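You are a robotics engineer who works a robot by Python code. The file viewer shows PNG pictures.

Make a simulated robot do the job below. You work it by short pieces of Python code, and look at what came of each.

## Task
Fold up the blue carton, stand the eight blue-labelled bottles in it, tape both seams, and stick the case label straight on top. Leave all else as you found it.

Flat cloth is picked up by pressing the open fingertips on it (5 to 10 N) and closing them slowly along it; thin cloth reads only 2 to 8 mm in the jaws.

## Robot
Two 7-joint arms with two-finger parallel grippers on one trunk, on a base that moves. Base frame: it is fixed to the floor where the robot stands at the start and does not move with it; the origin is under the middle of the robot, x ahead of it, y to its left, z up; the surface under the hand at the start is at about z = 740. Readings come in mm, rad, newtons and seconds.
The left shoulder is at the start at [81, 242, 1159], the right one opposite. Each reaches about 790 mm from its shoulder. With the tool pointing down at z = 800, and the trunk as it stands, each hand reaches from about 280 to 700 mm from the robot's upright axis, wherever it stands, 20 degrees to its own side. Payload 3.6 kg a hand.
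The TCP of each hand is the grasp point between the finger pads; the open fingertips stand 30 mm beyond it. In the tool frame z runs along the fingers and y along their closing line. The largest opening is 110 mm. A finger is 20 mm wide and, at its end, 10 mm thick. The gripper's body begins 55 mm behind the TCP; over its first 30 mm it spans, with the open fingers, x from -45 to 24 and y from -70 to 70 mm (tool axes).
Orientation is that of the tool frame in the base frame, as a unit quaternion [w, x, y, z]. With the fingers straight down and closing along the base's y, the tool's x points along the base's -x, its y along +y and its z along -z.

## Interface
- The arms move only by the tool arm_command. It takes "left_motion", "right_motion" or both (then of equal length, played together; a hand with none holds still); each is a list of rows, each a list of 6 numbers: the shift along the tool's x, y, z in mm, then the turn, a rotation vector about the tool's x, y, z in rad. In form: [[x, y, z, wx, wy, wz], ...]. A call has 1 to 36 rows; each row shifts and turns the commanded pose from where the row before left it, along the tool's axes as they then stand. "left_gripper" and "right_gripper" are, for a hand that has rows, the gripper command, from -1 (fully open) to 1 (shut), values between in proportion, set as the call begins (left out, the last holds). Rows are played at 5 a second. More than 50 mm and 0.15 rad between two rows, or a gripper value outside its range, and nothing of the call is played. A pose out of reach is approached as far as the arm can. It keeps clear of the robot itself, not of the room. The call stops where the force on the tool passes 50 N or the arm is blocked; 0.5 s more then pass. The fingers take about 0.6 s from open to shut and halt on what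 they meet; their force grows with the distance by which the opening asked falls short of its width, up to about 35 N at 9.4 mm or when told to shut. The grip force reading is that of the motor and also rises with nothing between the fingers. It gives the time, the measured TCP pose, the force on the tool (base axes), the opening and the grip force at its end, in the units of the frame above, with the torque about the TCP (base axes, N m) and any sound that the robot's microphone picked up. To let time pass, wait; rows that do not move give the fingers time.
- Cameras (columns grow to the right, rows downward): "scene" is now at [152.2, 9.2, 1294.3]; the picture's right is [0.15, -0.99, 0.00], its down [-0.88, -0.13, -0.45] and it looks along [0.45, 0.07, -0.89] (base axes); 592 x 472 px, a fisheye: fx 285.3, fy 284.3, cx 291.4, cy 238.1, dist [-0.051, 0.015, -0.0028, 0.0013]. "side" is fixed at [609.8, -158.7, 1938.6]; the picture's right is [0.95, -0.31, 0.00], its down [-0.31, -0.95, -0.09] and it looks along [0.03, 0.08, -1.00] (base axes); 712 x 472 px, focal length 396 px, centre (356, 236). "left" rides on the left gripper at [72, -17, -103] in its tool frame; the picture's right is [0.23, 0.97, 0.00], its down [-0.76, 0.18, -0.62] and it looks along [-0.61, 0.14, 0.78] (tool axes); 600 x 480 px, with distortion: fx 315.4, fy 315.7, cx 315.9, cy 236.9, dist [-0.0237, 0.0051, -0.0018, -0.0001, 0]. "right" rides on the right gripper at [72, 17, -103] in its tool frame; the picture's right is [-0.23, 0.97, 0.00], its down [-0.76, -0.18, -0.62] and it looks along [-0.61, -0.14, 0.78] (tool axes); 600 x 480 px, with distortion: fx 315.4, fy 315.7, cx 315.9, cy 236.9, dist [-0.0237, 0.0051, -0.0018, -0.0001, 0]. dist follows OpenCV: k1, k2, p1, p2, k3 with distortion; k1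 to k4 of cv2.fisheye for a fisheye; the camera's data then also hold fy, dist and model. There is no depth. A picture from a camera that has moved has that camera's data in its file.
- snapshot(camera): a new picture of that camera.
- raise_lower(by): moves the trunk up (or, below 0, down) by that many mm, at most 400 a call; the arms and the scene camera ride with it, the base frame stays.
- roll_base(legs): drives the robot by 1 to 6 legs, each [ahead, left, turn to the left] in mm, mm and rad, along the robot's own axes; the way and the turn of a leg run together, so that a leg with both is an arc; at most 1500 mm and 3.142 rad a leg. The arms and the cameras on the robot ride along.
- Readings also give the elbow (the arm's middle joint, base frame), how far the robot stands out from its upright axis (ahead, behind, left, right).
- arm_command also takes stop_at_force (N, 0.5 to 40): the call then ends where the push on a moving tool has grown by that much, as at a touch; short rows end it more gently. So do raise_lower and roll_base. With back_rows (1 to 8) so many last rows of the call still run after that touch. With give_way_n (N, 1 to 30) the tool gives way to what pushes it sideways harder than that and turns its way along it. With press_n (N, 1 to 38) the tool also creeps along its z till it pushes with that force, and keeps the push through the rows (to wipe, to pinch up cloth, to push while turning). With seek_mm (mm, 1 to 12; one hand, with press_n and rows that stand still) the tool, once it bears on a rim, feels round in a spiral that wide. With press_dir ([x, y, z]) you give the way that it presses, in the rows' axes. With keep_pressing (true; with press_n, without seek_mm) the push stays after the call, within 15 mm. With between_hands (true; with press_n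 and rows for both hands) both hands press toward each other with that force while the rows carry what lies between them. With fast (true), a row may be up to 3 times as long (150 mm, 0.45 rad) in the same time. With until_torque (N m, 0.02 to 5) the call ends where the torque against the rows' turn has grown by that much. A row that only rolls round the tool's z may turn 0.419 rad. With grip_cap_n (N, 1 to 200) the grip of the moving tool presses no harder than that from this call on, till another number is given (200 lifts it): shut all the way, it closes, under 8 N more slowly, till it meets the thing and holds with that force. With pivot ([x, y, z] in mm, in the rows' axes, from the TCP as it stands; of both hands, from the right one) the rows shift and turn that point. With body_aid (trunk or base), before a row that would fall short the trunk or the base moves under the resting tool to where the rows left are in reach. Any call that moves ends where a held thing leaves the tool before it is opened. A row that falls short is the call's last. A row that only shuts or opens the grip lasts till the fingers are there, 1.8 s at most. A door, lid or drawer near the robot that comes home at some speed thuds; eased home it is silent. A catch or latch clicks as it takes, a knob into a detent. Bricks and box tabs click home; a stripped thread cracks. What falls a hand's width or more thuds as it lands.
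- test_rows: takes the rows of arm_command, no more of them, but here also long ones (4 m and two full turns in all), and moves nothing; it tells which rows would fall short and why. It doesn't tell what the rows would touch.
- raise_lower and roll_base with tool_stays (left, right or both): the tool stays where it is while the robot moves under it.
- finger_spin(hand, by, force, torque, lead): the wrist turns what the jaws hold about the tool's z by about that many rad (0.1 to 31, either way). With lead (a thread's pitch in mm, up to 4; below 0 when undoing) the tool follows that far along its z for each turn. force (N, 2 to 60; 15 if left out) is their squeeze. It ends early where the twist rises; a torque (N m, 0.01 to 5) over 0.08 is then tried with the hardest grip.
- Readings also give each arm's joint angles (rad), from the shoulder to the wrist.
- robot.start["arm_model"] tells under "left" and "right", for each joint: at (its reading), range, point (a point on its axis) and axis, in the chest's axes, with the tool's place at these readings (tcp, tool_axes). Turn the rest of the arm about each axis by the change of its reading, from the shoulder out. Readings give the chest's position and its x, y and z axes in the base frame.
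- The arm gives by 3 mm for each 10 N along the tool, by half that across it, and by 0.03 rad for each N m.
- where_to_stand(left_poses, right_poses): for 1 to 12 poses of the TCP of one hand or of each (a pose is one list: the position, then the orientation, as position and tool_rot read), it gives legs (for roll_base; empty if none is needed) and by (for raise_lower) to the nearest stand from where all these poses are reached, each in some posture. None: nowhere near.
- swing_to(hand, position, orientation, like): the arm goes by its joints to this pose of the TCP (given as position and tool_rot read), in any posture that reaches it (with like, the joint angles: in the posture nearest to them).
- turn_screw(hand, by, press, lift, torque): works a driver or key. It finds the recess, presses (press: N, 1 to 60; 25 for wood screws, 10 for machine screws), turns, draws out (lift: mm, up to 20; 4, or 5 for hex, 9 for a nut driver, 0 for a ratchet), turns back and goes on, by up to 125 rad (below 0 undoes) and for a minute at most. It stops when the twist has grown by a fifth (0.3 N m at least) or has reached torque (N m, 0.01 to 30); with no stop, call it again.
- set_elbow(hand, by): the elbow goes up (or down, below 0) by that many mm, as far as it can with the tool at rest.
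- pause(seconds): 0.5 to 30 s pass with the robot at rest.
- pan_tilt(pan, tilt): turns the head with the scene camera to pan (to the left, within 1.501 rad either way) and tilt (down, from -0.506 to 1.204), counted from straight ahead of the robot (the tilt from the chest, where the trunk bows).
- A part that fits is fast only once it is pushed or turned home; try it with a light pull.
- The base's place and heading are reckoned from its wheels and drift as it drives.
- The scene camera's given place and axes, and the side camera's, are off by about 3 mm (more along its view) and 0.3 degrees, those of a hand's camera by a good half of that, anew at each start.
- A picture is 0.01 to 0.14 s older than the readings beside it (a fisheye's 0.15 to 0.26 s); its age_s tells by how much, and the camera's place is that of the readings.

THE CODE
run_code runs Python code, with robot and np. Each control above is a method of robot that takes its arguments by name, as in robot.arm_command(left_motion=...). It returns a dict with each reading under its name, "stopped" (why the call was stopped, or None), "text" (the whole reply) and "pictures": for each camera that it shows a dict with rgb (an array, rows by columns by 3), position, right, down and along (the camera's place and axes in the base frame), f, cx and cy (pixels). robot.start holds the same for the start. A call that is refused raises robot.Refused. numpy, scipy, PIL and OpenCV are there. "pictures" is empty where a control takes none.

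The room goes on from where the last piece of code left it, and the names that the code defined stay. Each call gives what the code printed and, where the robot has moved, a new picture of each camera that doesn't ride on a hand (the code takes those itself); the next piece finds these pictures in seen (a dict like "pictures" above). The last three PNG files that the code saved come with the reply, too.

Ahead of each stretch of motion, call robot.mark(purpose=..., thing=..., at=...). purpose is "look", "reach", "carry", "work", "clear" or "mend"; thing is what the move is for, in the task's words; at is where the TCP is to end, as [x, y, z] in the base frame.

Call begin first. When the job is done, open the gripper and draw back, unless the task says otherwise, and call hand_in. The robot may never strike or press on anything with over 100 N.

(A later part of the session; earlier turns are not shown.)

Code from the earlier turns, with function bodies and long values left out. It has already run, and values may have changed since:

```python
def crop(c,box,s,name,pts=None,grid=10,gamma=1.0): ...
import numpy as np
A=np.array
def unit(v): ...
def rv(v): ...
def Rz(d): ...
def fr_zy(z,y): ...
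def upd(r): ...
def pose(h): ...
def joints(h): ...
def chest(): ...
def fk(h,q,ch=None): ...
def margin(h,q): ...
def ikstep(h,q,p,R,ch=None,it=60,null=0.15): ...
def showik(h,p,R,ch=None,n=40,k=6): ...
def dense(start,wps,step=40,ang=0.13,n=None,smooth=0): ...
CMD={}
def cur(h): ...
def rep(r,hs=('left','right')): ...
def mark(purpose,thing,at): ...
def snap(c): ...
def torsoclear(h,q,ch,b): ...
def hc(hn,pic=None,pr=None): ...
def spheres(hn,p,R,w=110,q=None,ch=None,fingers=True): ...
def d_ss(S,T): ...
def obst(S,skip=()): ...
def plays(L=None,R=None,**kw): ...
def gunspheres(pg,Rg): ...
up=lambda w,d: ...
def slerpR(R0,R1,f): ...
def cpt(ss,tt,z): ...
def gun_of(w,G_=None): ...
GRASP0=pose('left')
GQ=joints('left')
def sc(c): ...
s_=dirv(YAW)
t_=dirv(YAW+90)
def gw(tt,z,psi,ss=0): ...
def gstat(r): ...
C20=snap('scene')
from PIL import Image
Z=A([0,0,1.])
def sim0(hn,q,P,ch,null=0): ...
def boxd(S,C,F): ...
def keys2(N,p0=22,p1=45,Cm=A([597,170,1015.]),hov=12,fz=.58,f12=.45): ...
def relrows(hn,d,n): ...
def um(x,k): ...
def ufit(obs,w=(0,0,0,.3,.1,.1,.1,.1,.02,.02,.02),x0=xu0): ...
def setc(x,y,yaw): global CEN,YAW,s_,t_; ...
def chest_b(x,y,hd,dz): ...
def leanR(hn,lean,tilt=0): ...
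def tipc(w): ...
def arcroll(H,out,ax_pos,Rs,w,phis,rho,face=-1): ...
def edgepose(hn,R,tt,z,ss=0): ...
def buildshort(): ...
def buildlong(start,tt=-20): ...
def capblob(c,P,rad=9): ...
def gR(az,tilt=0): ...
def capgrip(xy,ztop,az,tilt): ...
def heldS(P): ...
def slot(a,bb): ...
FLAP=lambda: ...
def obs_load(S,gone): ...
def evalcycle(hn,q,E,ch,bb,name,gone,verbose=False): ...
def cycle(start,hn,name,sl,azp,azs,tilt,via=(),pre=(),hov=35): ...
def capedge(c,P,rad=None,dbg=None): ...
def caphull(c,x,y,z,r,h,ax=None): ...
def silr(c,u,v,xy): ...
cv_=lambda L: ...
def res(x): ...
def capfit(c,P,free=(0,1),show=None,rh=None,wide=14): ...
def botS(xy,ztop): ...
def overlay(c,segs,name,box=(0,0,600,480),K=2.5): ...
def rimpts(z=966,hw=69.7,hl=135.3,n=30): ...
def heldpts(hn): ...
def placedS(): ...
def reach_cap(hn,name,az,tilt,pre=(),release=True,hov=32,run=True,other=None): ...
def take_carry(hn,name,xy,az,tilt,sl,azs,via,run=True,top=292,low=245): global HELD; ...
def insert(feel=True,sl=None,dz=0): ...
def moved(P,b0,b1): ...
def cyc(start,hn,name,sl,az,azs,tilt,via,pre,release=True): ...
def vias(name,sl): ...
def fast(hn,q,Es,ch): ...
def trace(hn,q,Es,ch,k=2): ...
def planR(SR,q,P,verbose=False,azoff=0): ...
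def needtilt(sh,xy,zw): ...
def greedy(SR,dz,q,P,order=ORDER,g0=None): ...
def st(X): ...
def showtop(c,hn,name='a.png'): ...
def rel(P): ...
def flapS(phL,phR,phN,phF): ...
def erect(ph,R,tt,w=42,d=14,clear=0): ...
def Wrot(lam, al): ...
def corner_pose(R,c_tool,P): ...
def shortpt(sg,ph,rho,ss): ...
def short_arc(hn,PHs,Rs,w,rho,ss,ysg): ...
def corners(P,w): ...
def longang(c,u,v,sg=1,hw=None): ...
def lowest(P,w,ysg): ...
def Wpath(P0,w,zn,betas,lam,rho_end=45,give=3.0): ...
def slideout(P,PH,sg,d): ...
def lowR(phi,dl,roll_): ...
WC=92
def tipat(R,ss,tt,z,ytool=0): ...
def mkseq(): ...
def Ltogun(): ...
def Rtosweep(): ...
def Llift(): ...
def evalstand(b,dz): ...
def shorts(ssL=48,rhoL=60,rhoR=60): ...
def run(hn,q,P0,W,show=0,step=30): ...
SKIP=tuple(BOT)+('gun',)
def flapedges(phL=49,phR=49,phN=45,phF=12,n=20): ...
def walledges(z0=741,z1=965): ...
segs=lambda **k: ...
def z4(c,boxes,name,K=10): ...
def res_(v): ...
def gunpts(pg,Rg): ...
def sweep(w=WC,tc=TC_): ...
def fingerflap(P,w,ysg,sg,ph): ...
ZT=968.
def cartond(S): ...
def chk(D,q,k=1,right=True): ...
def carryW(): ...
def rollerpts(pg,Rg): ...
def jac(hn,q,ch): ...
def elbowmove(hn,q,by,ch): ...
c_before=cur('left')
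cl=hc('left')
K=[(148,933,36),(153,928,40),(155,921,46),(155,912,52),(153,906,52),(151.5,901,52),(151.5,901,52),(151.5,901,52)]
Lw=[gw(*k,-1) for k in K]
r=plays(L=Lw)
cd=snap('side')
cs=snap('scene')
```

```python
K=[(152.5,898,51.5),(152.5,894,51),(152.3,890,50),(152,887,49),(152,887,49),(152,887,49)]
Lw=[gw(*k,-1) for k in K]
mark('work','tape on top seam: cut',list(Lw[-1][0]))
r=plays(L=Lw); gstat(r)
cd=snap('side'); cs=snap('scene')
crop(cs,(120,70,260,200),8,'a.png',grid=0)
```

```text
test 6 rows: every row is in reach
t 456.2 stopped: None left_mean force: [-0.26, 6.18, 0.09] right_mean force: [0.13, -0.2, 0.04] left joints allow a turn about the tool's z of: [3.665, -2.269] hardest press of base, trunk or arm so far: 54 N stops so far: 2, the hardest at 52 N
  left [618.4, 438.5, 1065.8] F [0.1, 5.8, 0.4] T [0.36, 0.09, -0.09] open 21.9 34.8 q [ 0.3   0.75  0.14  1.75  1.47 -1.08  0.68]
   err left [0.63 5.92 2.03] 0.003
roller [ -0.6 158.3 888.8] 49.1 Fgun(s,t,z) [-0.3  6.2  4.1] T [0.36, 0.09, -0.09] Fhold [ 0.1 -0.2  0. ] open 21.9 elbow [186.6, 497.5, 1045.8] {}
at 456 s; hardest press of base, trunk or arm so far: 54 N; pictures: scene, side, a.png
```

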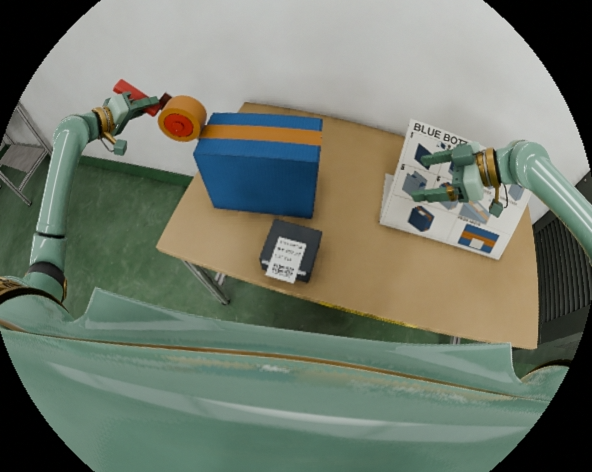

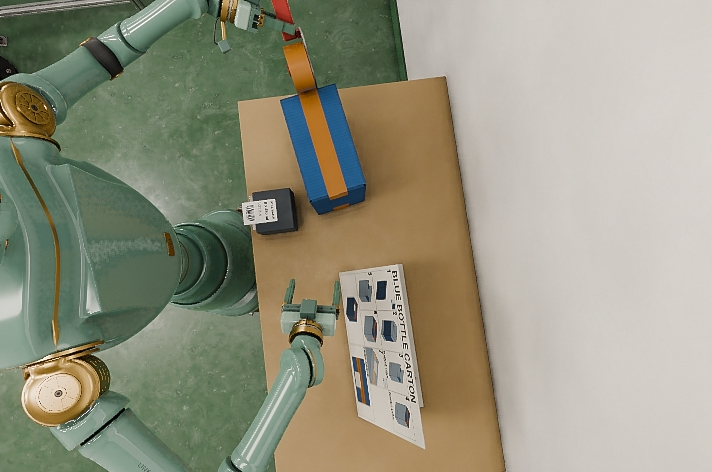

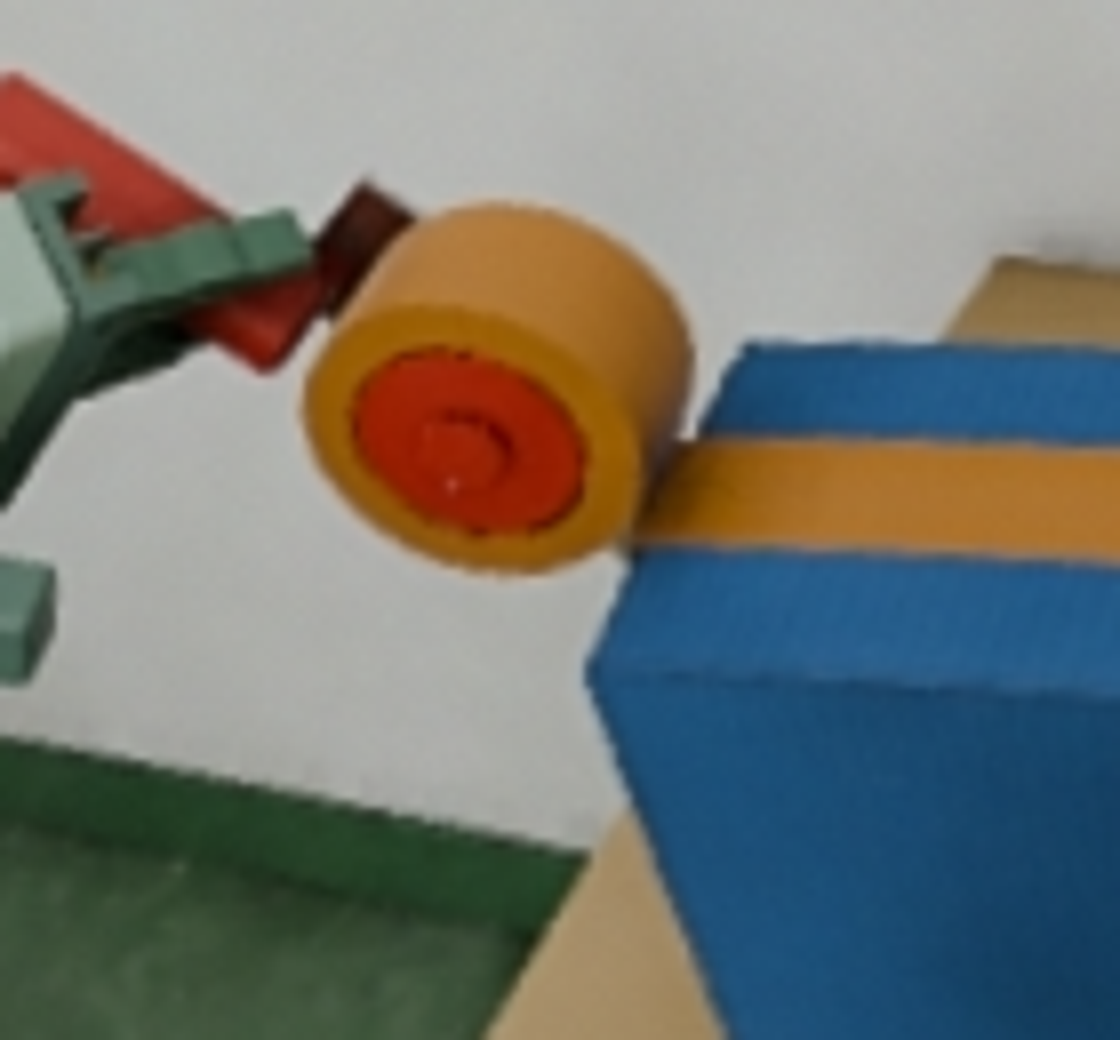

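```python
K=[(153,891,48.5),(151.5,895,48.7),(150.5,897,49.2),(150.3,897,49.5),(150.3,894,49.2),(150.3,892,48.8),(150.3,892,48.8),(150.3,892,48.8)]
Lw=[gw(*k,-1) for k in K]
mark('mend','tape on top seam: cut',list(Lw[-1][0]))
r=plays(L=Lw); gstat(r)
cd=snap('side'); cs=snap('scene')
crop(cs,(120,70,260,200),8,'a.png',grid=0)
crop(C20,(130,80,230,180),10,'b.png',None,10,0.7)
```

```text
test 8 rows: every row is in reach
t 457.9 stopped: None left_mean force: [-0.04, 5.65, 1.13] right_mean force: [0.19, -0.19, 0.11] left joints allow a turn about the tool's z of: [3.665, -2.269] hardest press of base, trunk or arm so far: 54 N stops so far: 2, the hardest at 52 N
  left [618.5, 436.1, 1071.1] F [0.5, 6.0, 1.2] T [0.34, 0.05, -0.05] open 21.9 35.4 q [ 0.3   0.76  0.13  1.76  1.47 -1.08  0.7 ]
   err left [0.73 4.6  2.69] 0.004
roller [  0.2 154.8 894.8] 48.8 Fgun(s,t,z) [-0.   5.6  5.2] T [0.34, 0.05, -0.05] Fhold [ 0.2 -0.2  0.1] open 21.9 elbow [186.6, 499.3, 1044.4] {}
at 458 s; hardest press of base, trunk or arm so far: 54 N; pictures: scene, side, a.png, b.png
```

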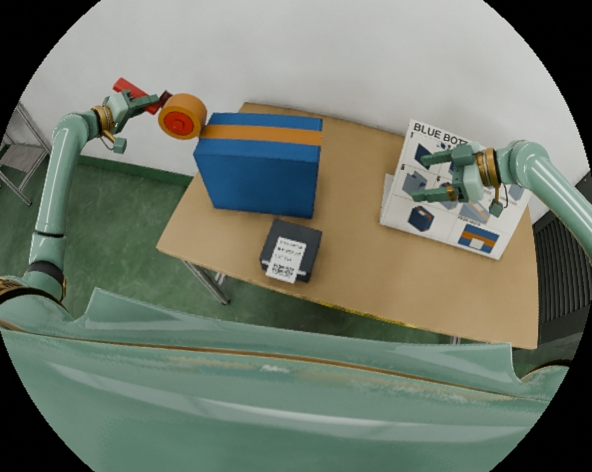

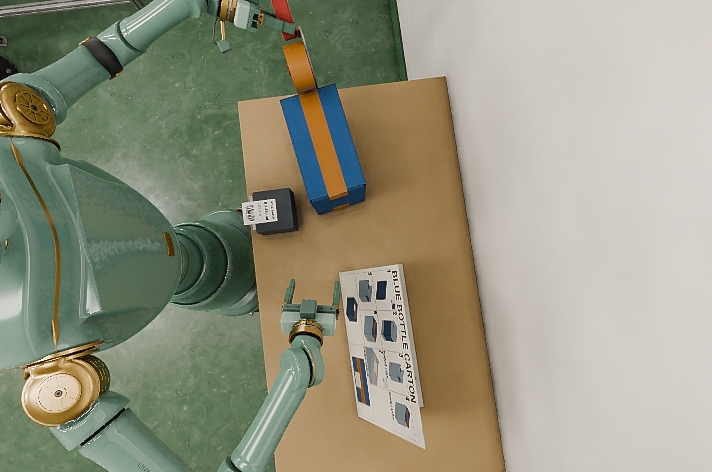

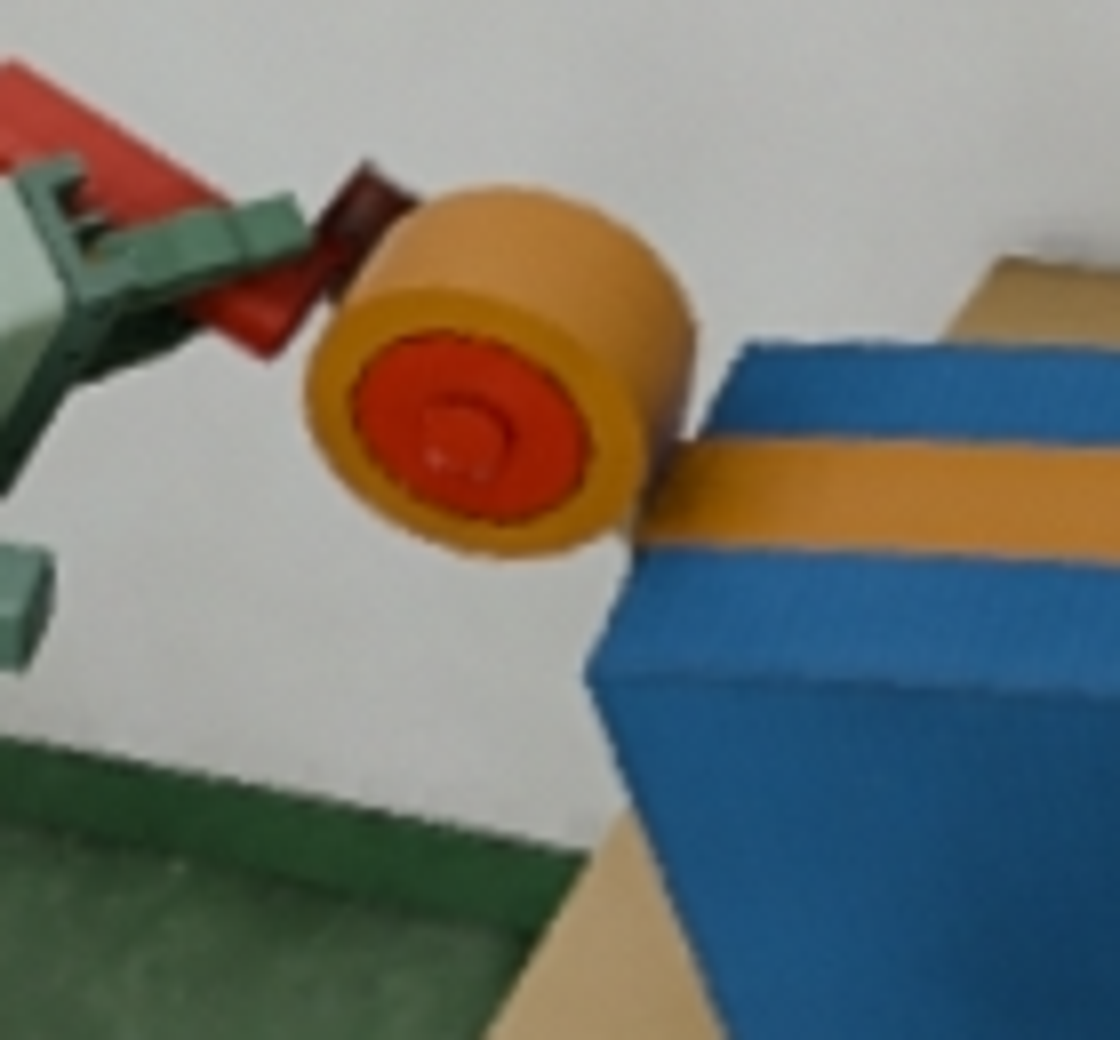

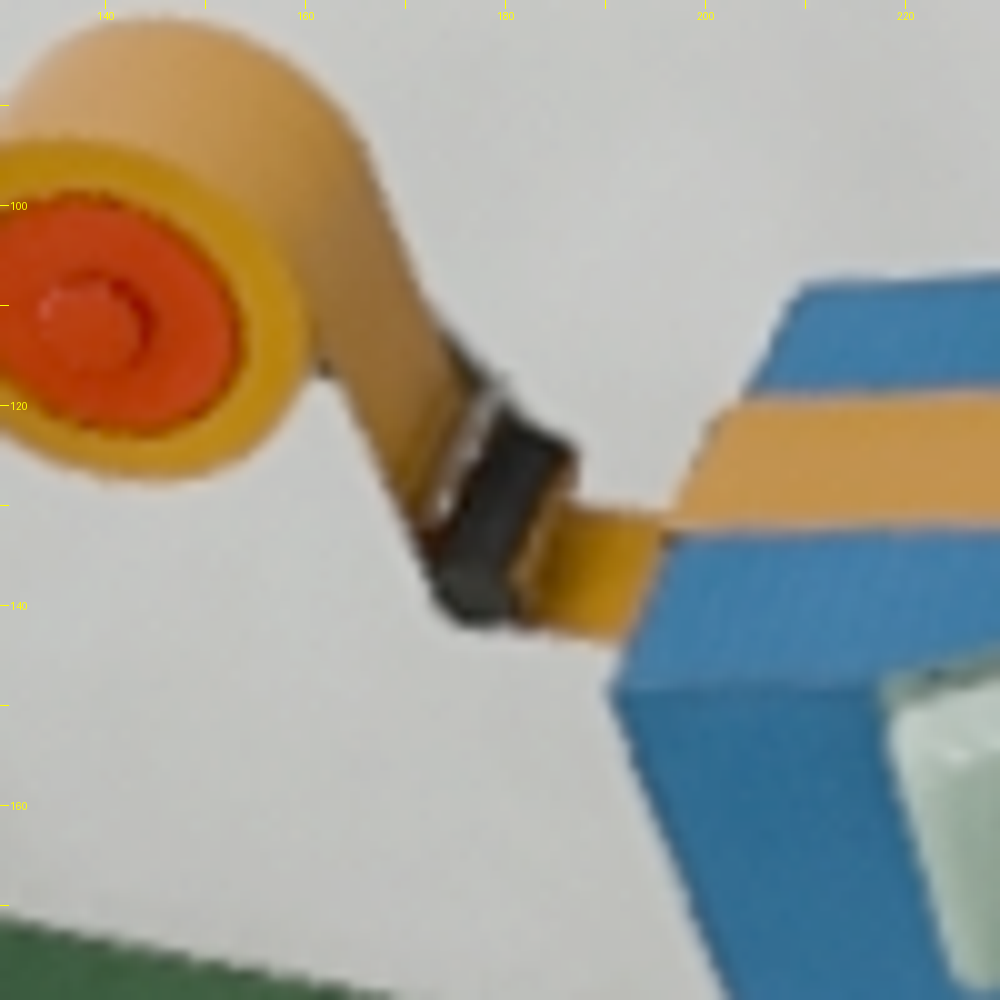

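```python
K1=[(154,899,46),(156,909,39),(154,919,32),(149,925,27),(143.5,928,25),(143,935,25),(143,942,25),(143,949,25),(148,949,26)]
K2=[(155,947,30),(160,939,37),(161,930,44),(159,921,50),(155.5,913,52),(153.5,908,52),(152,904,52),(152,904,52),(152,904,52)]
Lw=[gw(*k,-1.5) for k in K1+K2]
mark('mend','tape on top seam: cut',list(Lw[-1][0]))
r=plays(L=Lw); gstat(r)
cd=snap('side'); cs=snap('scene')
crop(cs,(120,70,260,200),8,'a.png',grid=0)
```

```text
test 18 rows: every row is in reach
t 461.6 stopped: None left_mean force: [-0.06, 0.5, -3.23] right_mean force: [-0.52, 0.29, 0.54] left joints allow a turn about the tool's z of: [3.84, -2.269] heard: rip, snap hardest press of base, trunk or arm so far: 54 N stops so far: 2, the hardest at 52 N
  left [618.5, 424.1, 1087.1] F [-0.3, 2.3, -1.7] T [0.31, 0.04, 0.01] open 21.9 34.4 q [ 0.34  0.81  0.08  1.81  1.41 -1.09  0.8 ]
   err left [1.24 0.91 1.06] 0.005
roller [  0.4 153.7 904.7] 52.2 Fgun(s,t,z) [-0.1  0.5  0.8] T [0.31, 0.04, 0.01] Fhold [-0.5  0.3  0.5] open 21.9 elbow [191.5, 508.9, 1054.7] {'heard': 'rip, snap'}
at 462 s; hardest press of base, trunk or arm so far: 54 N; pictures: scene, side, a.png
```

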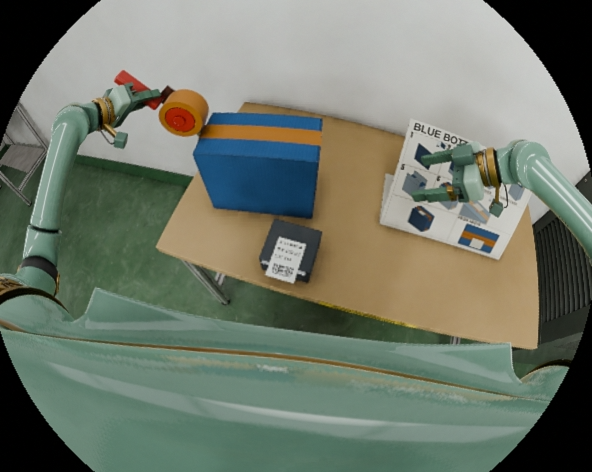

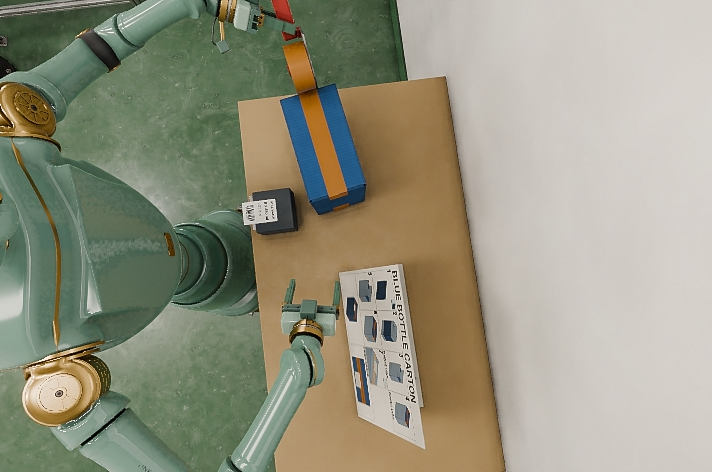

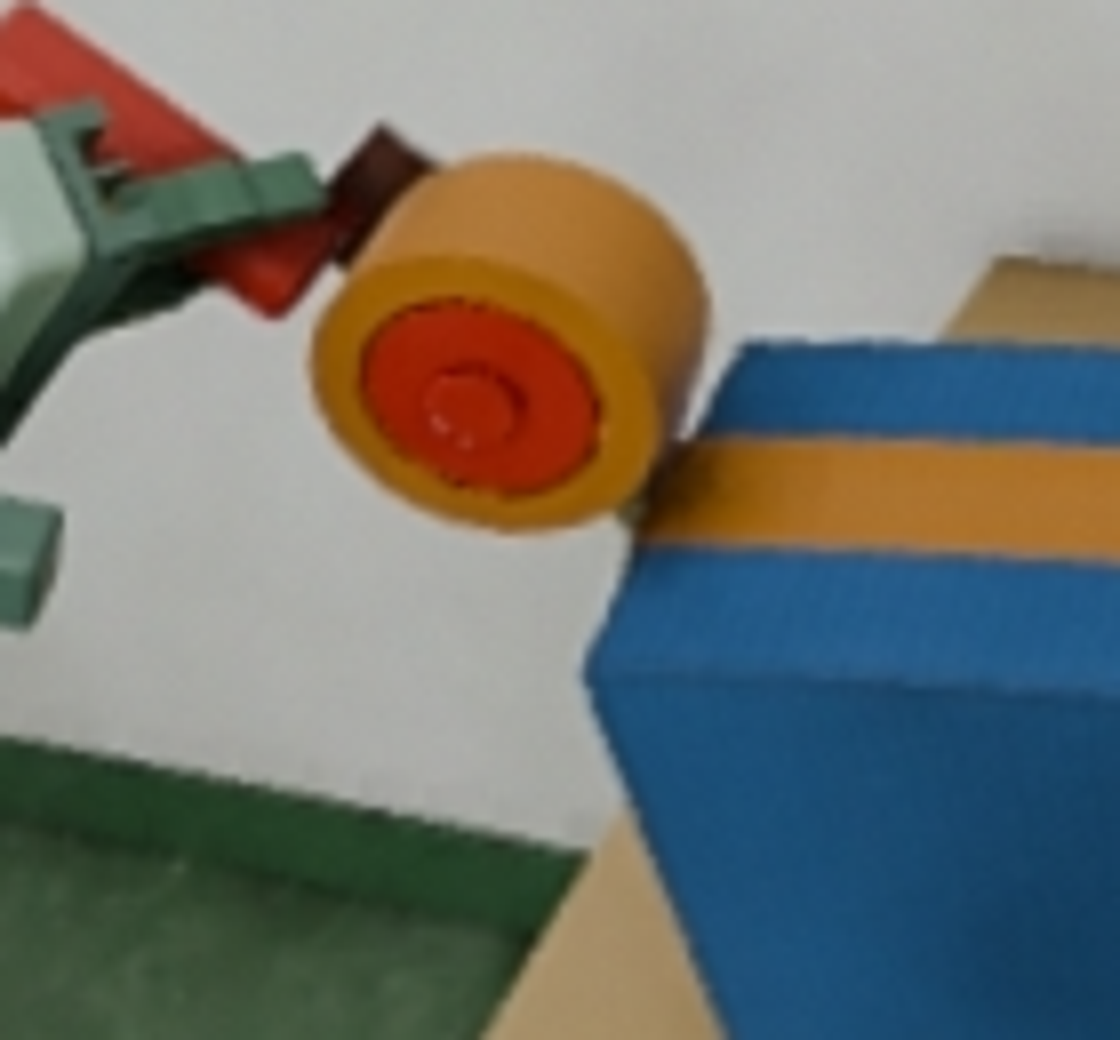

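```python
cs=snap('scene'); cd=snap('side'); cr=hc('right')
LB=A([[358,129,812],[451,112,812],[440,48,812],[345,66,812.]])
crop(cs,(250,210,335,290),12,'a.png',pts=LB,grid=5,gamma=.8)
crop(cr,(380,0,600,100),5,'b.png',pts=LB,grid=10,gamma=.8)
crop(sc(cd),(230,180,310,240),14,'c.png',pts=LB,grid=5,gamma=.8)
print(pose('right'))
```

```text
(array([ 507.2, -175.1, 1030.4]), array([[-0.24, -0.94,  0.25],
       [-0.67,  0.34,  0.66],
       [-0.71, -0.01, -0.71]]))
at 462 s; hardest press of base, trunk or arm so far: 54 N; pictures: a.png, b.png, c.png
```

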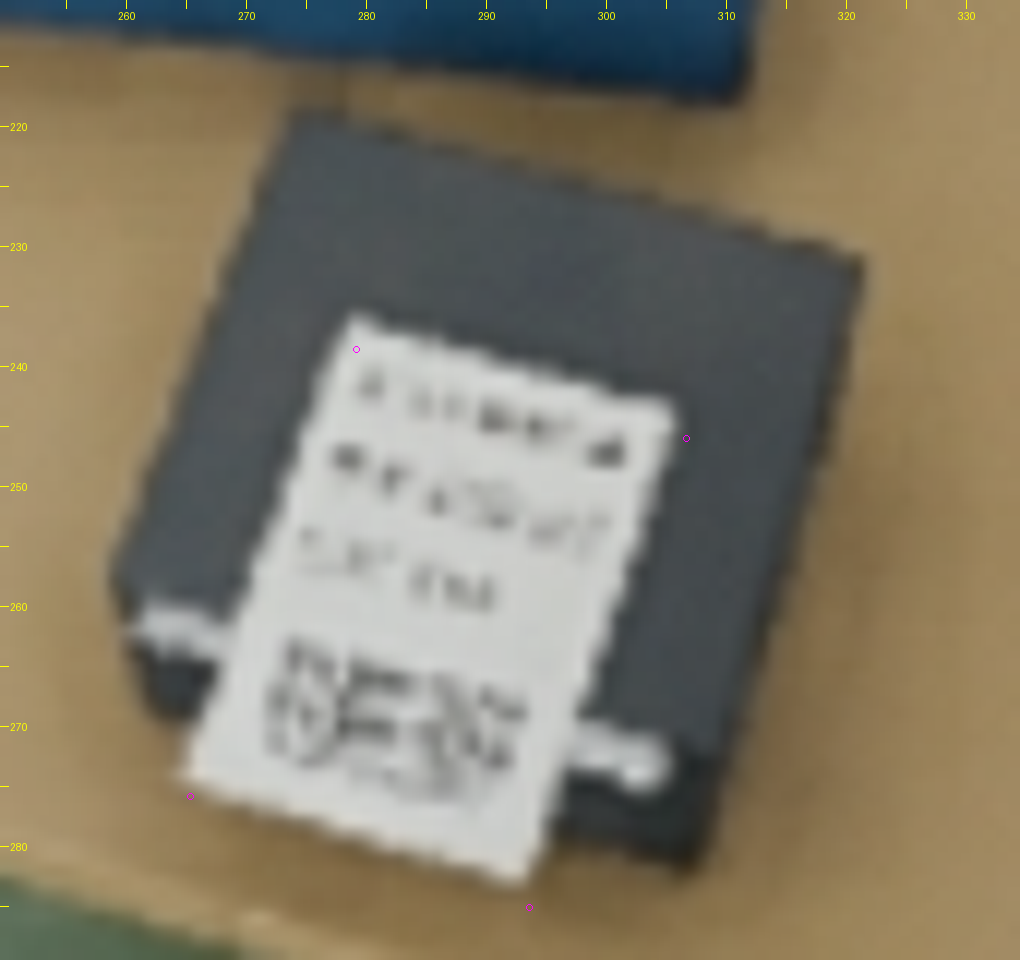

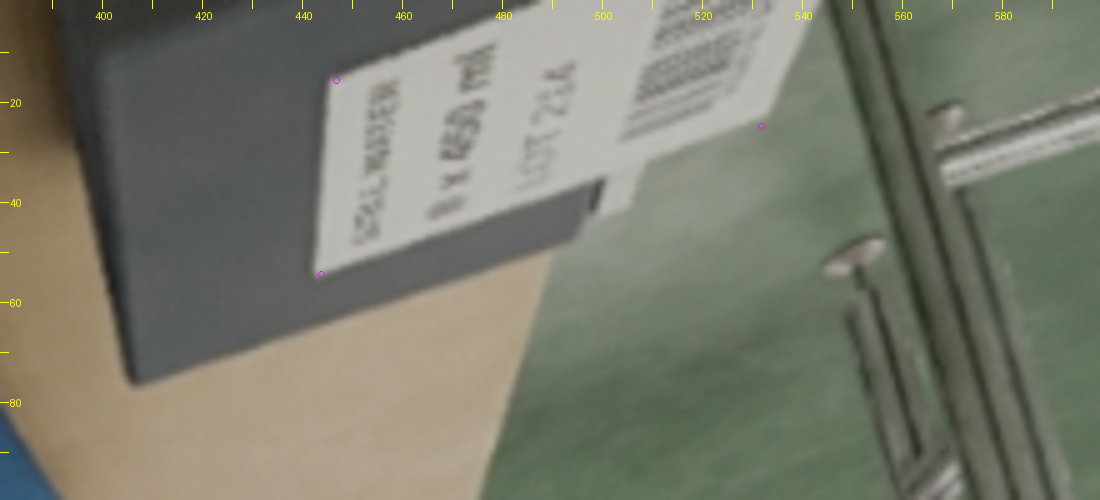

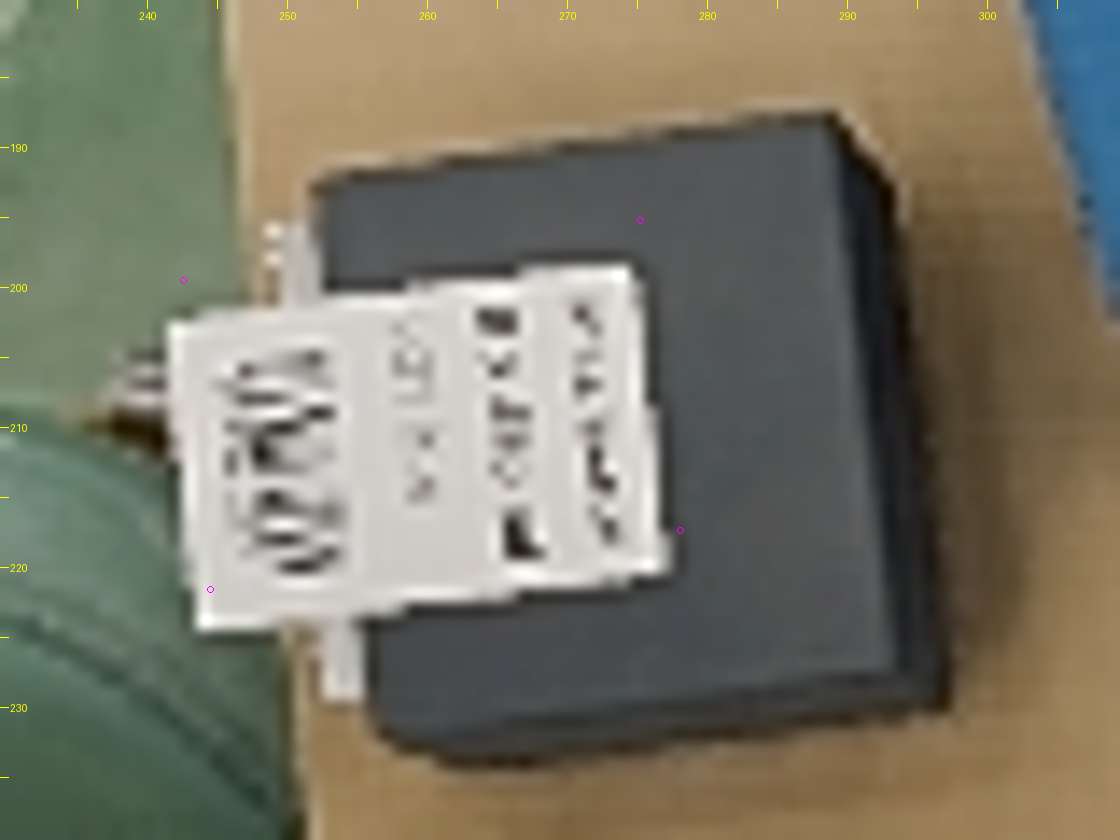

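```python
b0=(50.3,39.7,-.017)
def gunback():
    RH=GRASP0[1]; Rg=gw(0,0,50)[1]
    return [gw(172,912,50),gw(215,950,52,-25),(A([500,440,1120.]),slerpR(Rg,RH,.45)),(A([430,280,1010.]),slerpR(Rg,RH,.9)),(A([415,0,915.]),RH),(GRASP0[0]+[6,25,100],RH),up(GRASP0,35),GRASP0]
def evalgun(b,dz,show=0):
    ch0=chest(); W=gunback(); q=joints('left')
    D=dense(pose('left'),W[:4],30,.1,smooth=30); o=sim0('left',q,D,ch0); q=o[-1][0]; P=up(moved(D[-1],b0,b),dz-96.5)
    ch=chest_b(*b,dz); D2=dense(P,W[4:],30,.1,smooth=20); o2=sim0('left',q,D2,ch)
    print(b,dz,'q mid',q.round(2),'err',round(max(x[1] for x in o+o2),1),'marg',min(np.min(margin('left',x[0])) for x in o+o2).round(2),'tor',round(min(torsoclear('left',x[0],ch,b) for x in o2)),o2[-1][0].round(2),fk('left',o2[-1][0],ch)[2][3].round())
    if show:
        for P,x in zip(D2,o2): print('   ',P[0].round(),x[0].round(2),round(x[1],1),round(torsoclear('left',x[0],ch,b)),fk('left',x[0],ch)[2][3].round())
for b in[b0,(35,0,0),(35,0,-.15),(20,-20,-.1),(55.7,-46.2,-.052),(50,40,-.3)]:
    for dz in(96.5,30): evalgun(b,dz)
evalgun(b0,96.5,1)
```

```text
(50.3, 39.7, -0.017) 96.5 q mid [ 0.49  1.15 -0.5   2.17  1.98 -1.53  2.68] err 0.1 marg 0.02 tor -49 [ 0.32 -0.36 -0.71  1.1   0.71 -1.29  2.61] [189. 153. 984.]
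(50.3, 39.7, -0.017) 30 q mid [ 0.49  1.15 -0.5   2.17  1.98 -1.53  2.68] err 59.8 marg 0.02 tor -60 [ 0.3  -0.34 -0.77  1.42  0.75 -1.58  2.84] [189. 157. 909.]
(35, 0, 0) 96.5 q mid [ 0.49  1.15 -0.5   2.17  1.98 -1.53  2.68] err 0.1 marg 0.02 tor -9 [ 0.34 -0.24 -0.75  1.19  0.84 -1.33  2.62] [182. 148. 974.]
(35, 0, 0) 30 q mid [ 0.49  1.15 -0.5   2.17  1.98 -1.53  2.68] err 39.3 marg 0.02 tor -54 [ 0.27 -0.31 -0.67  1.5   0.81 -1.67  2.77] [165. 130. 903.]
(35, 0, -0.15) 96.5 q mid [ 0.49  1.15 -0.5   2.17  1.98 -1.53  2.68] err 0.1 marg 0.02 tor -25 [ 0.22 -0.23 -0.54  1.35  0.76 -1.41  2.61] [171. 138. 962.]
(35, 0, -0.15) 30 q mid [ 0.49  1.15 -0.5   2.17  1.98 -1.53  2.68] err 52.3 marg 0.02 tor -61 [ 0.18 -0.27 -0.54  1.65  0.78 -1.72  2.78] [163. 125. 895.]
(20, -20, -0.1) 96.5 q mid [ 0.49  1.15 -0.5   2.17  1.98 -1.53  2.68] err 0.1 marg 0.02 tor 10 [ 0.3  -0.16 -0.63  1.32  0.86 -1.4   2.63] [174. 141. 963.]
(20, -20, -0.1) 30 q mid [ 0.49  1.15 -0.5   2.17  1.98 -1.53  2.68] err 60.6 marg 0.02 tor -54 [ 0.21 -0.28 -0.51  1.62  0.82 -1.75  2.74] [151. 110. 896.]
(55.7, -46.2, -0.052) 96.5 q mid [ 0.49  1.15 -0.5   2.17  1.98 -1.53  2.68] err 0.1 marg 0.02 tor -6 [ 0.17 -0.14 -0.63  1.47  0.84 -1.47  2.62] [164. 130. 953.]
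(55.7, -46.2, -0.052) 30 q mid [ 0.49  1.15 -0.5   2.17  1.98 -1.53  2.68] err 34.0 marg 0.02 tor -72 [ 0.09 -0.25 -0.55  1.75  0.83 -1.81  2.73] [145.  99. 890.]
(50, 40, -0.3) 96.5 q mid [ 0.49  1.15 -0.5   2.17  1.98 -1.53  2.68] err 0.1 marg 0.02 tor -57 [ 0.15 -0.27 -0.45  1.41  0.63 -1.38  2.65] [184. 151. 962.]
(50, 40, -0.3) 30 q mid [ 0.49  1.15 -0.5   2.17  1.98 -1.53  2.68] err 79.8 marg 0.02 tor -68 [ 0.14 -0.28 -0.5   1.69  0.68 -1.66  2.85] [182. 147. 894.]
(50.3, 39.7, -0.017) 96.5 q mid [ 0.49  1.15 -0.5   2.17  1.98 -1.53  2.68] err 0.1 marg 0.02 tor -49 [ 0.32 -0.36 -0.71  1.1   0.71 -1.29  2.61] [189. 153. 984.]
    [ 429.  253. 1001.] [ 0.52  1.06 -0.56  2.18  1.91 -1.56  2.76] 0.0 209 [ 202.  544. 1117.]
    [427. 226. 992.] [ 0.55  0.98 -0.62  2.19  1.85 -1.58  2.84] 0.0 197 [ 215.  529. 1100.]
    [426. 199. 982.] [ 0.57  0.9  -0.68  2.18  1.79 -1.6   2.92] 0.0 185 [ 227.  512. 1084.]
    [424. 172. 973.] [ 0.59  0.82 -0.73  2.17  1.72 -1.61  2.98] 0.0 173 [ 238.  493. 1068.]
    [423. 144. 964.] [ 0.67  0.78 -0.87  2.15  1.66 -1.54  2.98] 0.0 161 [ 255.  483. 1070.]
    [421. 117. 955.] [ 0.72  0.73 -0.97  2.12  1.6  -1.49  2.98] 0.0 150 [ 270.  467. 1066.]
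    [420.  90. 946.] [ 0.67  0.61 -0.93  2.08  1.55 -1.57  2.98] 0.0 138 [ 270.  438. 1042.]
    [418.  63. 936.] [ 0.48  0.38 -0.72  2.03  1.5  -1.84  2.98] 0.1 117 [241. 376. 991.]
    [417.  36. 927.] [ 0.23 -0.1  -0.37  1.97  1.37 -2.33  2.98] 0.0 25 [174. 237. 955.]
    [415.   9. 918.] [ 0.22 -0.17 -0.4   1.91  1.27 -2.26  2.98] 0.0 5 [170. 217. 957.]
    [412. -18. 910.] [ 0.21 -0.21 -0.44  1.85  1.16 -2.17  2.94] 0.0 -9 [167. 203. 960.]
    [407. -46. 903.] [ 0.21 -0.25 -0.49  1.79  1.07 -2.08  2.91] 0.0 -21 [166. 190. 963.]
    [403. -73. 896.] [ 0.22 -0.28 -0.54  1.72  0.99 -1.99  2.88] 0.0 -31 [166. 179. 967.]
    [ 398. -101.  889.] [ 0.23 -0.31 -0.59  1.64  0.91 -1.9   2.87] 0.0 -40 [168. 168. 972.]
    [ 393. -127.  881.] [ 0.25 -0.35 -0.63  1.55  0.84 -1.8   2.85] 0.0 -48 [172. 157. 977.]
    [ 390. -144.  862.] [ 0.26 -0.36 -0.66  1.45  0.79 -1.68  2.81] 0.0 -49 [174. 153. 980.]
    [ 388. -154.  835.] [ 0.27 -0.36 -0.69  1.34  0.75 -1.55  2.75] 0.0 -47 [178. 153. 980.]
    [ 386. -162.  808.] [ 0.29 -0.36 -0.7   1.22  0.72 -1.41  2.68] 0.0 -45 [183. 152. 982.]
    [ 386. -162.  780.] [ 0.32 -0.36 -0.71  1.1   0.71 -1.29  2.61] 0.0 -41 [189. 153. 984.]
at 462 s; hardest press of base, trunk or arm so far: 54 N; pictures: none, as the robot has not moved
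```

```python
def family(hn,P,ch,b,q0,n=9,step=.16):
    q=ikstep(hn,A(q0,float),*P,ch,it=200,null=0)[0]; out=[]
    for sg in(-1,1):
        qq=q.copy(); nprev=None
        for i in range(n):
            for j in range(4):
                J,Je=jac(hn,qq,ch); nn=np.linalg.svd(J)[2][-1]
                nn=nn*(np.sign(nn[2])*sg if nprev is None else np.sign(nn@nprev)); nprev=nn
                qq,ep,er=ikstep(hn,qq+nn*step/4*1.5,*P,ch,null=0)
            if ep>1 or np.min(margin(hn,qq))<.025: break
            out.append((sg*(i+1),qq.copy()))
    out.append((0,q)); out.sort(key=lambda x:x[0]); return [x[1] for x in out]
for b,dz in[(b0,96.5),((35,0,0),96.5),((20,0,0),96.5),((20,-20,-.1),96.5),((55.7,-46.2,-.052),150),((30,-40,0),96.5),((30,-40,.15),96.5)]:
    ch=chest_b(*b,dz); print(b,dz)
    for q in family('left',GRASP0,ch,b,GQ)[::2]: print('   ',q.round(2),'marg',np.min(margin('left',q)).round(2),'tor',round(torsoclear('left',q,ch,b)),fk('left',q,ch)[2][3].round())
```

```text
(50.3, 39.7, -0.017) 96.5
    [ 0.64 -0.15 -1.29  1.1   1.04 -1.02  2.93] marg 0.07 tor 38 [ 270.  203. 1002.]
    [ 0.45 -0.24 -0.97  1.1   0.87 -1.19  2.77] marg 0.16 tor 1 [224. 181. 985.]
(35, 0, 0) 96.5
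    [ 0.75 -0.03 -1.43  1.19  1.17 -0.95  2.96] marg 0.05 tor 73 [ 280.  204. 1014.]
    [ 0.55 -0.09 -1.11  1.19  1.03 -1.15  2.82] marg 0.19 tor 43 [234. 187. 986.]
    [ 0.37 -0.22 -0.79  1.19  0.87 -1.31  2.65] marg 0.18 tor -1 [188. 153. 974.]
(20, 0, 0) 96.5
    [ 0.87 -0.04 -1.59  1.13  1.29 -0.82  2.95] marg 0.06 tor 87 [ 290.  200. 1037.]
    [ 0.67 -0.07 -1.26  1.13  1.14 -1.04  2.84] marg 0.17 tor 64 [ 249.  192. 1004.]
    [ 0.49 -0.17 -0.93  1.13  0.98 -1.22  2.7 ] marg 0.23 tor 27 [205. 167. 984.]
    [ 0.34 -0.32 -0.62  1.13  0.79 -1.36  2.53] marg 0.08 tor -25 [166. 129. 981.]
(20, -20, -0.1) 96.5
    [ 0.63  0.1  -1.21  1.32  1.1  -1.06  2.94] marg 0.07 tor 91 [265. 202. 994.]
    [ 0.44 -0.01 -0.89  1.32  0.99 -1.25  2.78] marg 0.22 tor 56 [215. 177. 970.]
    [ 0.28 -0.18 -0.59  1.32  0.84 -1.41  2.6 ] marg 0.22 tor 2 [168. 135. 964.]
(55.7, -46.2, -0.052) 150
    [ 0.74  0.12 -1.61  1.19  1.18 -0.69  2.92] marg 0.09 tor 92 [ 304.  190. 1068.]
    [ 0.53  0.09 -1.27  1.19  1.09 -0.9   2.77] marg 0.24 tor 74 [ 259.  185. 1038.]
    [ 0.35 -0.01 -0.94  1.19  0.97 -1.08  2.61] marg 0.4 tor 42 [ 213.  163. 1018.]
    [ 0.2  -0.16 -0.61  1.19  0.83 -1.24  2.43] marg 0.24 tor -1 [ 171.  124. 1013.]
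    [ 0.1  -0.35 -0.3   1.19  0.65 -1.35  2.22] marg 0.05 tor -59 [ 142.   76. 1023.]
(30, -40, 0) 96.5
    [ 0.74  0.09 -1.41  1.31  1.19 -0.96  2.94] marg 0.06 tor 92 [ 275.  202. 1011.]
    [ 0.53  0.02 -1.09  1.31  1.08 -1.18  2.81] marg 0.19 tor 65 [226. 183. 980.]
    [ 0.34 -0.11 -0.78  1.31  0.94 -1.37  2.65] marg 0.29 tor 25 [179. 146. 965.]
    [ 0.2  -0.3  -0.48  1.31  0.77 -1.51  2.46] marg 0.1 tor -37 [141.  96. 968.]
(30, -40, 0.15) 96.5
    [ 1.34 -0.3  -2.43  1.14  2.08 -0.21  2.63] marg 0.1 tor 83 [ 329.  139. 1144.]
    [ 1.24 -0.21 -2.23  1.14  1.76 -0.37  2.83] marg 0.17 tor 87 [ 322.  161. 1118.]
    [ 1.07 -0.11 -1.94  1.14  1.54 -0.61  2.87] marg 0.13 tor 88 [ 301.  183. 1078.]
    [ 0.87 -0.07 -1.63  1.14  1.37 -0.85  2.82] marg 0.18 tor 78 [ 267.  190. 1037.]
    [ 0.67 -0.09 -1.31  1.14  1.21 -1.08  2.74] marg 0.26 tor 55 [ 227.  178. 1004.]
    [ 0.48 -0.18 -0.98  1.14  1.04 -1.28  2.62] marg 0.23 tor 22 [185. 149. 983.]
    [ 0.32 -0.32 -0.67  1.14  0.84 -1.43  2.46] marg 0.08 tor -30 [149. 106. 980.]
at 462 s; hardest press of base, trunk or arm so far: 54 N; pictures: none, as the robot has not moved
```

```python
def dirz(az,dn=0): a=np.radians(az); d=np.radians(dn); return A([np.cos(a)*np.cos(d),np.sin(a)*np.cos(d),-np.sin(d)])
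la=unit((LB[1]+LB[2]-LB[0]-LB[3])); lb=np.cross(Z,la); LC=LB.mean(0); RL=np.stack([la,lb,Z],1); print(LC,np.degrees(np.arctan2(la[1],la[0])))
def pinchL(alpha=65,ysg=1,dn=3,ea=10.5,eb=17):
    """in the label's frame (x long axis, y left): fingertip middle ea from the held end, eb from the left edge"""
    z=dirz(-alpha,dn); y=ysg*unit(Z-z*(Z@z)); R=fr_zy(z,y); tip=A([-48.5+ea,33-eb,0]); return tip-30*z,R
def placeframe(th=15,ss=-34,dz=0):
    R0=np.stack([t_,-s_,Z],1); R=rv(t_*np.radians(th))@R0      # far long edge down
    e=cpt(ss+33,0,ZT+.7+dz); return e+R@A([0,33,0]),R
def inlab(F,Pl): return F[0]+F[1]@Pl[0],F[1]@Pl[1]
for b in[(20,-12,-.03),(0,-5,-.03)]:
    ch=chest_b(*b,96.5); print('==',b)
    for ysg in(1,-1):
        Pl=pinchL(65,ysg)
        for nm,P in(('pick',inlab((LC,RL),Pl)),('place',inlab(placeframe(),Pl))):
            print(nm,ysg,P[0].round(),P[1][:,2].round(2)); showik('left',*P,ch,n=40,k=5)
```

```text
[398.5   88.75 812.  ] -10.54603401309022
== (20, -12, -0.03)
pick 1 [357. 140. 814.] [ 0.25 -0.97 -0.05]
   left [ 0.38  0.84 -1.26  1.38 -0.26  1.03 -1.34] marg 1.25 elbow [ 159.  441. 1042.]
   left [ 0.08  0.7  -0.71  1.38 -0.82  1.11 -1.02] marg 1.10 elbow [ 104.  414. 1006.]
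   left [-0.08  0.44 -0.25  1.38 -1.39  1.37 -0.85] marg 0.85 elbow [ 63. 357. 972.]
   left [ 0.83  0.83 -1.99  1.38 -2.2  -1.15  2.  ] marg 0.57 elbow [ 232.  436. 1079.]
   left [-0.03 -0.07  0.45  1.38  2.18 -2.11 -2.76] marg 0.25 elbow [ 68. 218. 944.]
place 1 [555. 125. 990.] [ 0.86  0.42 -0.28]
   left [ 0.37  0.09 -0.68  1.79 -0.42 -1.65 -0.09] marg 0.49 elbow [187. 233. 964.]
   left [ 0.36  0.07 -0.66  1.79  1.73  1.63  2.06] marg 0.47 elbow [185. 230. 962.]
pick -1 [357. 140. 814.] [ 0.25 -0.97 -0.05]
   left [ 0.41  0.85 -1.3   1.38 -0.22  1.03  1.78] marg 1.23 elbow [ 163.  442. 1044.]
   left [ 0.81  0.84 -1.95  1.38 -2.24 -1.14 -1.12] marg 0.61 elbow [ 228.  437. 1077.]
   left [-0.1   0.17  0.12  1.38  2.29 -1.73  0.18] marg 0.57 elbow [ 52. 285. 950.]
place -1 [555. 125. 990.] [ 0.86  0.42 -0.28]
   left [ 1.07  0.42 -1.57  1.79  0.61 -2.32 -2.2 ] marg 0.54 elbow [ 327.  323. 1092.]
   left [ 0.39  0.11 -0.7   1.79  1.74  1.68 -1.07] marg 0.51 elbow [192. 239. 966.]
   left [ 0.19 -0.24 -0.36  1.79 -0.79 -1.21  2.67] marg 0.16 elbow [132. 142. 961.]
== (0, -5, -0.03)
pick 1 [357. 140. 814.] [ 0.25 -0.97 -0.05]
   left [ 0.43  0.81 -1.27  1.33 -0.26  1.03 -1.31] marg 1.21 elbow [ 152.  438. 1038.]
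   left [ 0.16  0.68 -0.76  1.33 -0.79  1.1  -1.02] marg 1.08 elbow [ 102.  415. 1004.]
   left [-0.01  0.43 -0.27  1.33 -1.39  1.36 -0.84] marg 0.83 elbow [ 61. 358. 969.]
   left [ 0.86  0.79 -2.    1.33 -2.18 -1.16  2.04] marg 0.56 elbow [ 223.  432. 1078.]
   left [ 0.03 -0.08  0.44  1.33  2.14 -2.09 -2.77] marg 0.23 elbow [ 67. 223. 944.]
place 1 [555. 125. 990.] [ 0.86  0.42 -0.28]
   left [ 0.44  0.08 -0.7   1.71 -0.39 -1.64 -0.06] marg 0.48 elbow [188. 237. 972.]
   left [ 0.42  0.05 -0.67  1.71  1.76  1.61  2.09] marg 0.45 elbow [182. 230. 969.]
pick -1 [357. 140. 814.] [ 0.25 -0.97 -0.05]
   left [ 0.47  0.81 -1.33  1.33 -0.21  1.03  1.8 ] marg 1.20 elbow [ 158.  440. 1041.]
   left [ 0.84  0.79 -1.96  1.33 -2.23 -1.14 -1.08] marg 0.61 elbow [ 219.  434. 1076.]
   left [-0.03  0.15  0.12  1.33  2.27 -1.73  0.19] marg 0.55 elbow [ 51. 286. 948.]
   left [ 1.13 -0.17  2.55  1.33  0.98  2.83  0.33] marg 0.02 elbow [ 313.  190. 1080.]
place -1 [555. 125. 990.] [ 0.86  0.42 -0.28]
   left [ 1.16  0.39 -1.64  1.71  0.65 -2.26 -2.18] marg 0.60 elbow [ 323.  318. 1110.]
   left [ 0.45  0.09 -0.71  1.71  1.77  1.66 -1.04] marg 0.49 elbow [190. 239. 973.]
   left [ 0.25 -0.25 -0.35  1.71 -0.79 -1.21  2.69] marg 0.15 elbow [132. 146. 966.]
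at 462 s; hardest press of base, trunk or arm so far: 54 N; pictures: none, as the robot has not moved
```

```python
b2=(12,-12,-.02); ch0=chest(); RH=GRASP0[1]
qR=joints('right'); PRm=moved(pose('right'),b0,b2)
def evalgun2(yaw4,p4,yaw5,p5,yaw6,b=b2,dz=96.5,show=0):
    Rm=Rz(yaw4)@RH; Rg=gw(0,0,50)[1]
    W=[gw(172,912,50),gw(210,945,52,-25),(A([510,440,1120.]),slerpR(Rg,Rm,.45)),(A(p4,float),Rm)]
    D=dense(pose('left'),W,38,.12,smooth=35); o=sim0('left',joints('left'),D,ch0); q=o[-1][0]; P=up(moved(D[-1],b0,b),dz-96.5)
    W2=[(A(p5,float),Rz(yaw5)@RH),(GRASP0[0]+[5,20,90],Rz(yaw6)@RH),(GRASP0[0]+[0,0,30],Rz(yaw6/5)@RH),GRASP0]
    ch=chest_b(*b,dz); D2=dense(P,W2,38,.12,smooth=25); o2=sim0('left',q,D2,ch)
    out=(round(max(x[1] for x in o+o2),1),min(np.min(margin('left',x[0])) for x in o+o2).round(2),round(min(torsoclear('left',x[0],ch,b) for x in o2)),o2[-1][0].round(2),len(D),len(D2))
    if show:
        SRh=spheres('right',*PRm,w=WC,q=qR,ch=ch)
        for i,(P,x) in enumerate(zip(D+D2,o+o2)):
            c_=ch0 if i<len(D) else ch; Sg=gunspheres(*gun_of(P)); Sl=spheres('left',*P,w=22,q=x[0],ch=c_); Ob=obst(np.r_[Sg,Sl],SKIP); kk=min(Ob,key=Ob.get)
            print(i,P[0].round(),x[0].round(2),'tor',round(torsoclear('left',x[0],c_,b)),'cart',round(cartond(np.r_[Sg,Sl])),'R',round(d_ss(np.r_[Sg,Sl],SRh)),kk,round(Ob[kk]))
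    return out,W,W2
for a in[(-35,(430,280,1020),-25,(420,0,930),-10),(-25,(440,300,1040),-20,(440,20,940),-10),(-20,(450,330,1020),-15,(440,20,920),-8),(-30,(450,330,1060),-15,(440,20,920),-8),(-15,(440,330,980),-12,(430,20,900),-6),(-20,(400,330,1020),-15,(400,20,920),-8),(-45,(450,330,1060),-30,(440,20,950),-12)]:
    print(a,*evalgun2(*a)[0])
```

```text
(-35, (430, 280, 1020), -25, (420, 0, 930), -10) 0.1 0.14 61 [ 0.58 -0.06 -1.08  1.17  1.09 -1.14  2.77] 16 14
(-25, (440, 300, 1040), -20, (440, 20, 940), -10) 0.1 0.14 61 [ 0.58 -0.06 -1.08  1.17  1.09 -1.14  2.77] 16 14
(-20, (450, 330, 1020), -15, (440, 20, 920), -8) 0.1 0.11 60 [ 0.58 -0.06 -1.08  1.17  1.09 -1.14  2.77] 17 15
(-30, (450, 330, 1060), -15, (440, 20, 920), -8) 0.1 0.11 61 [ 0.59 -0.06 -1.09  1.17  1.09 -1.14  2.78] 16 15
(-15, (440, 330, 980), -12, (430, 20, 900), -6) 0.0 0.08 59 [ 0.57 -0.07 -1.06  1.17  1.08 -1.15  2.76] 17 15
(-20, (400, 330, 1020), -15, (400, 20, 920), -8) 0.0 0.11 56 [ 0.56 -0.08 -1.04  1.17  1.07 -1.17  2.75] 17 15
(-45, (450, 330, 1060), -30, (440, 20, 950), -12) 0.1 0.08 62 [ 0.59 -0.06 -1.1   1.17  1.1  -1.13  2.78] 16 15
at 462 s; hardest press of base, trunk or arm so far: 54 N; pictures: none, as the robot has not moved
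```

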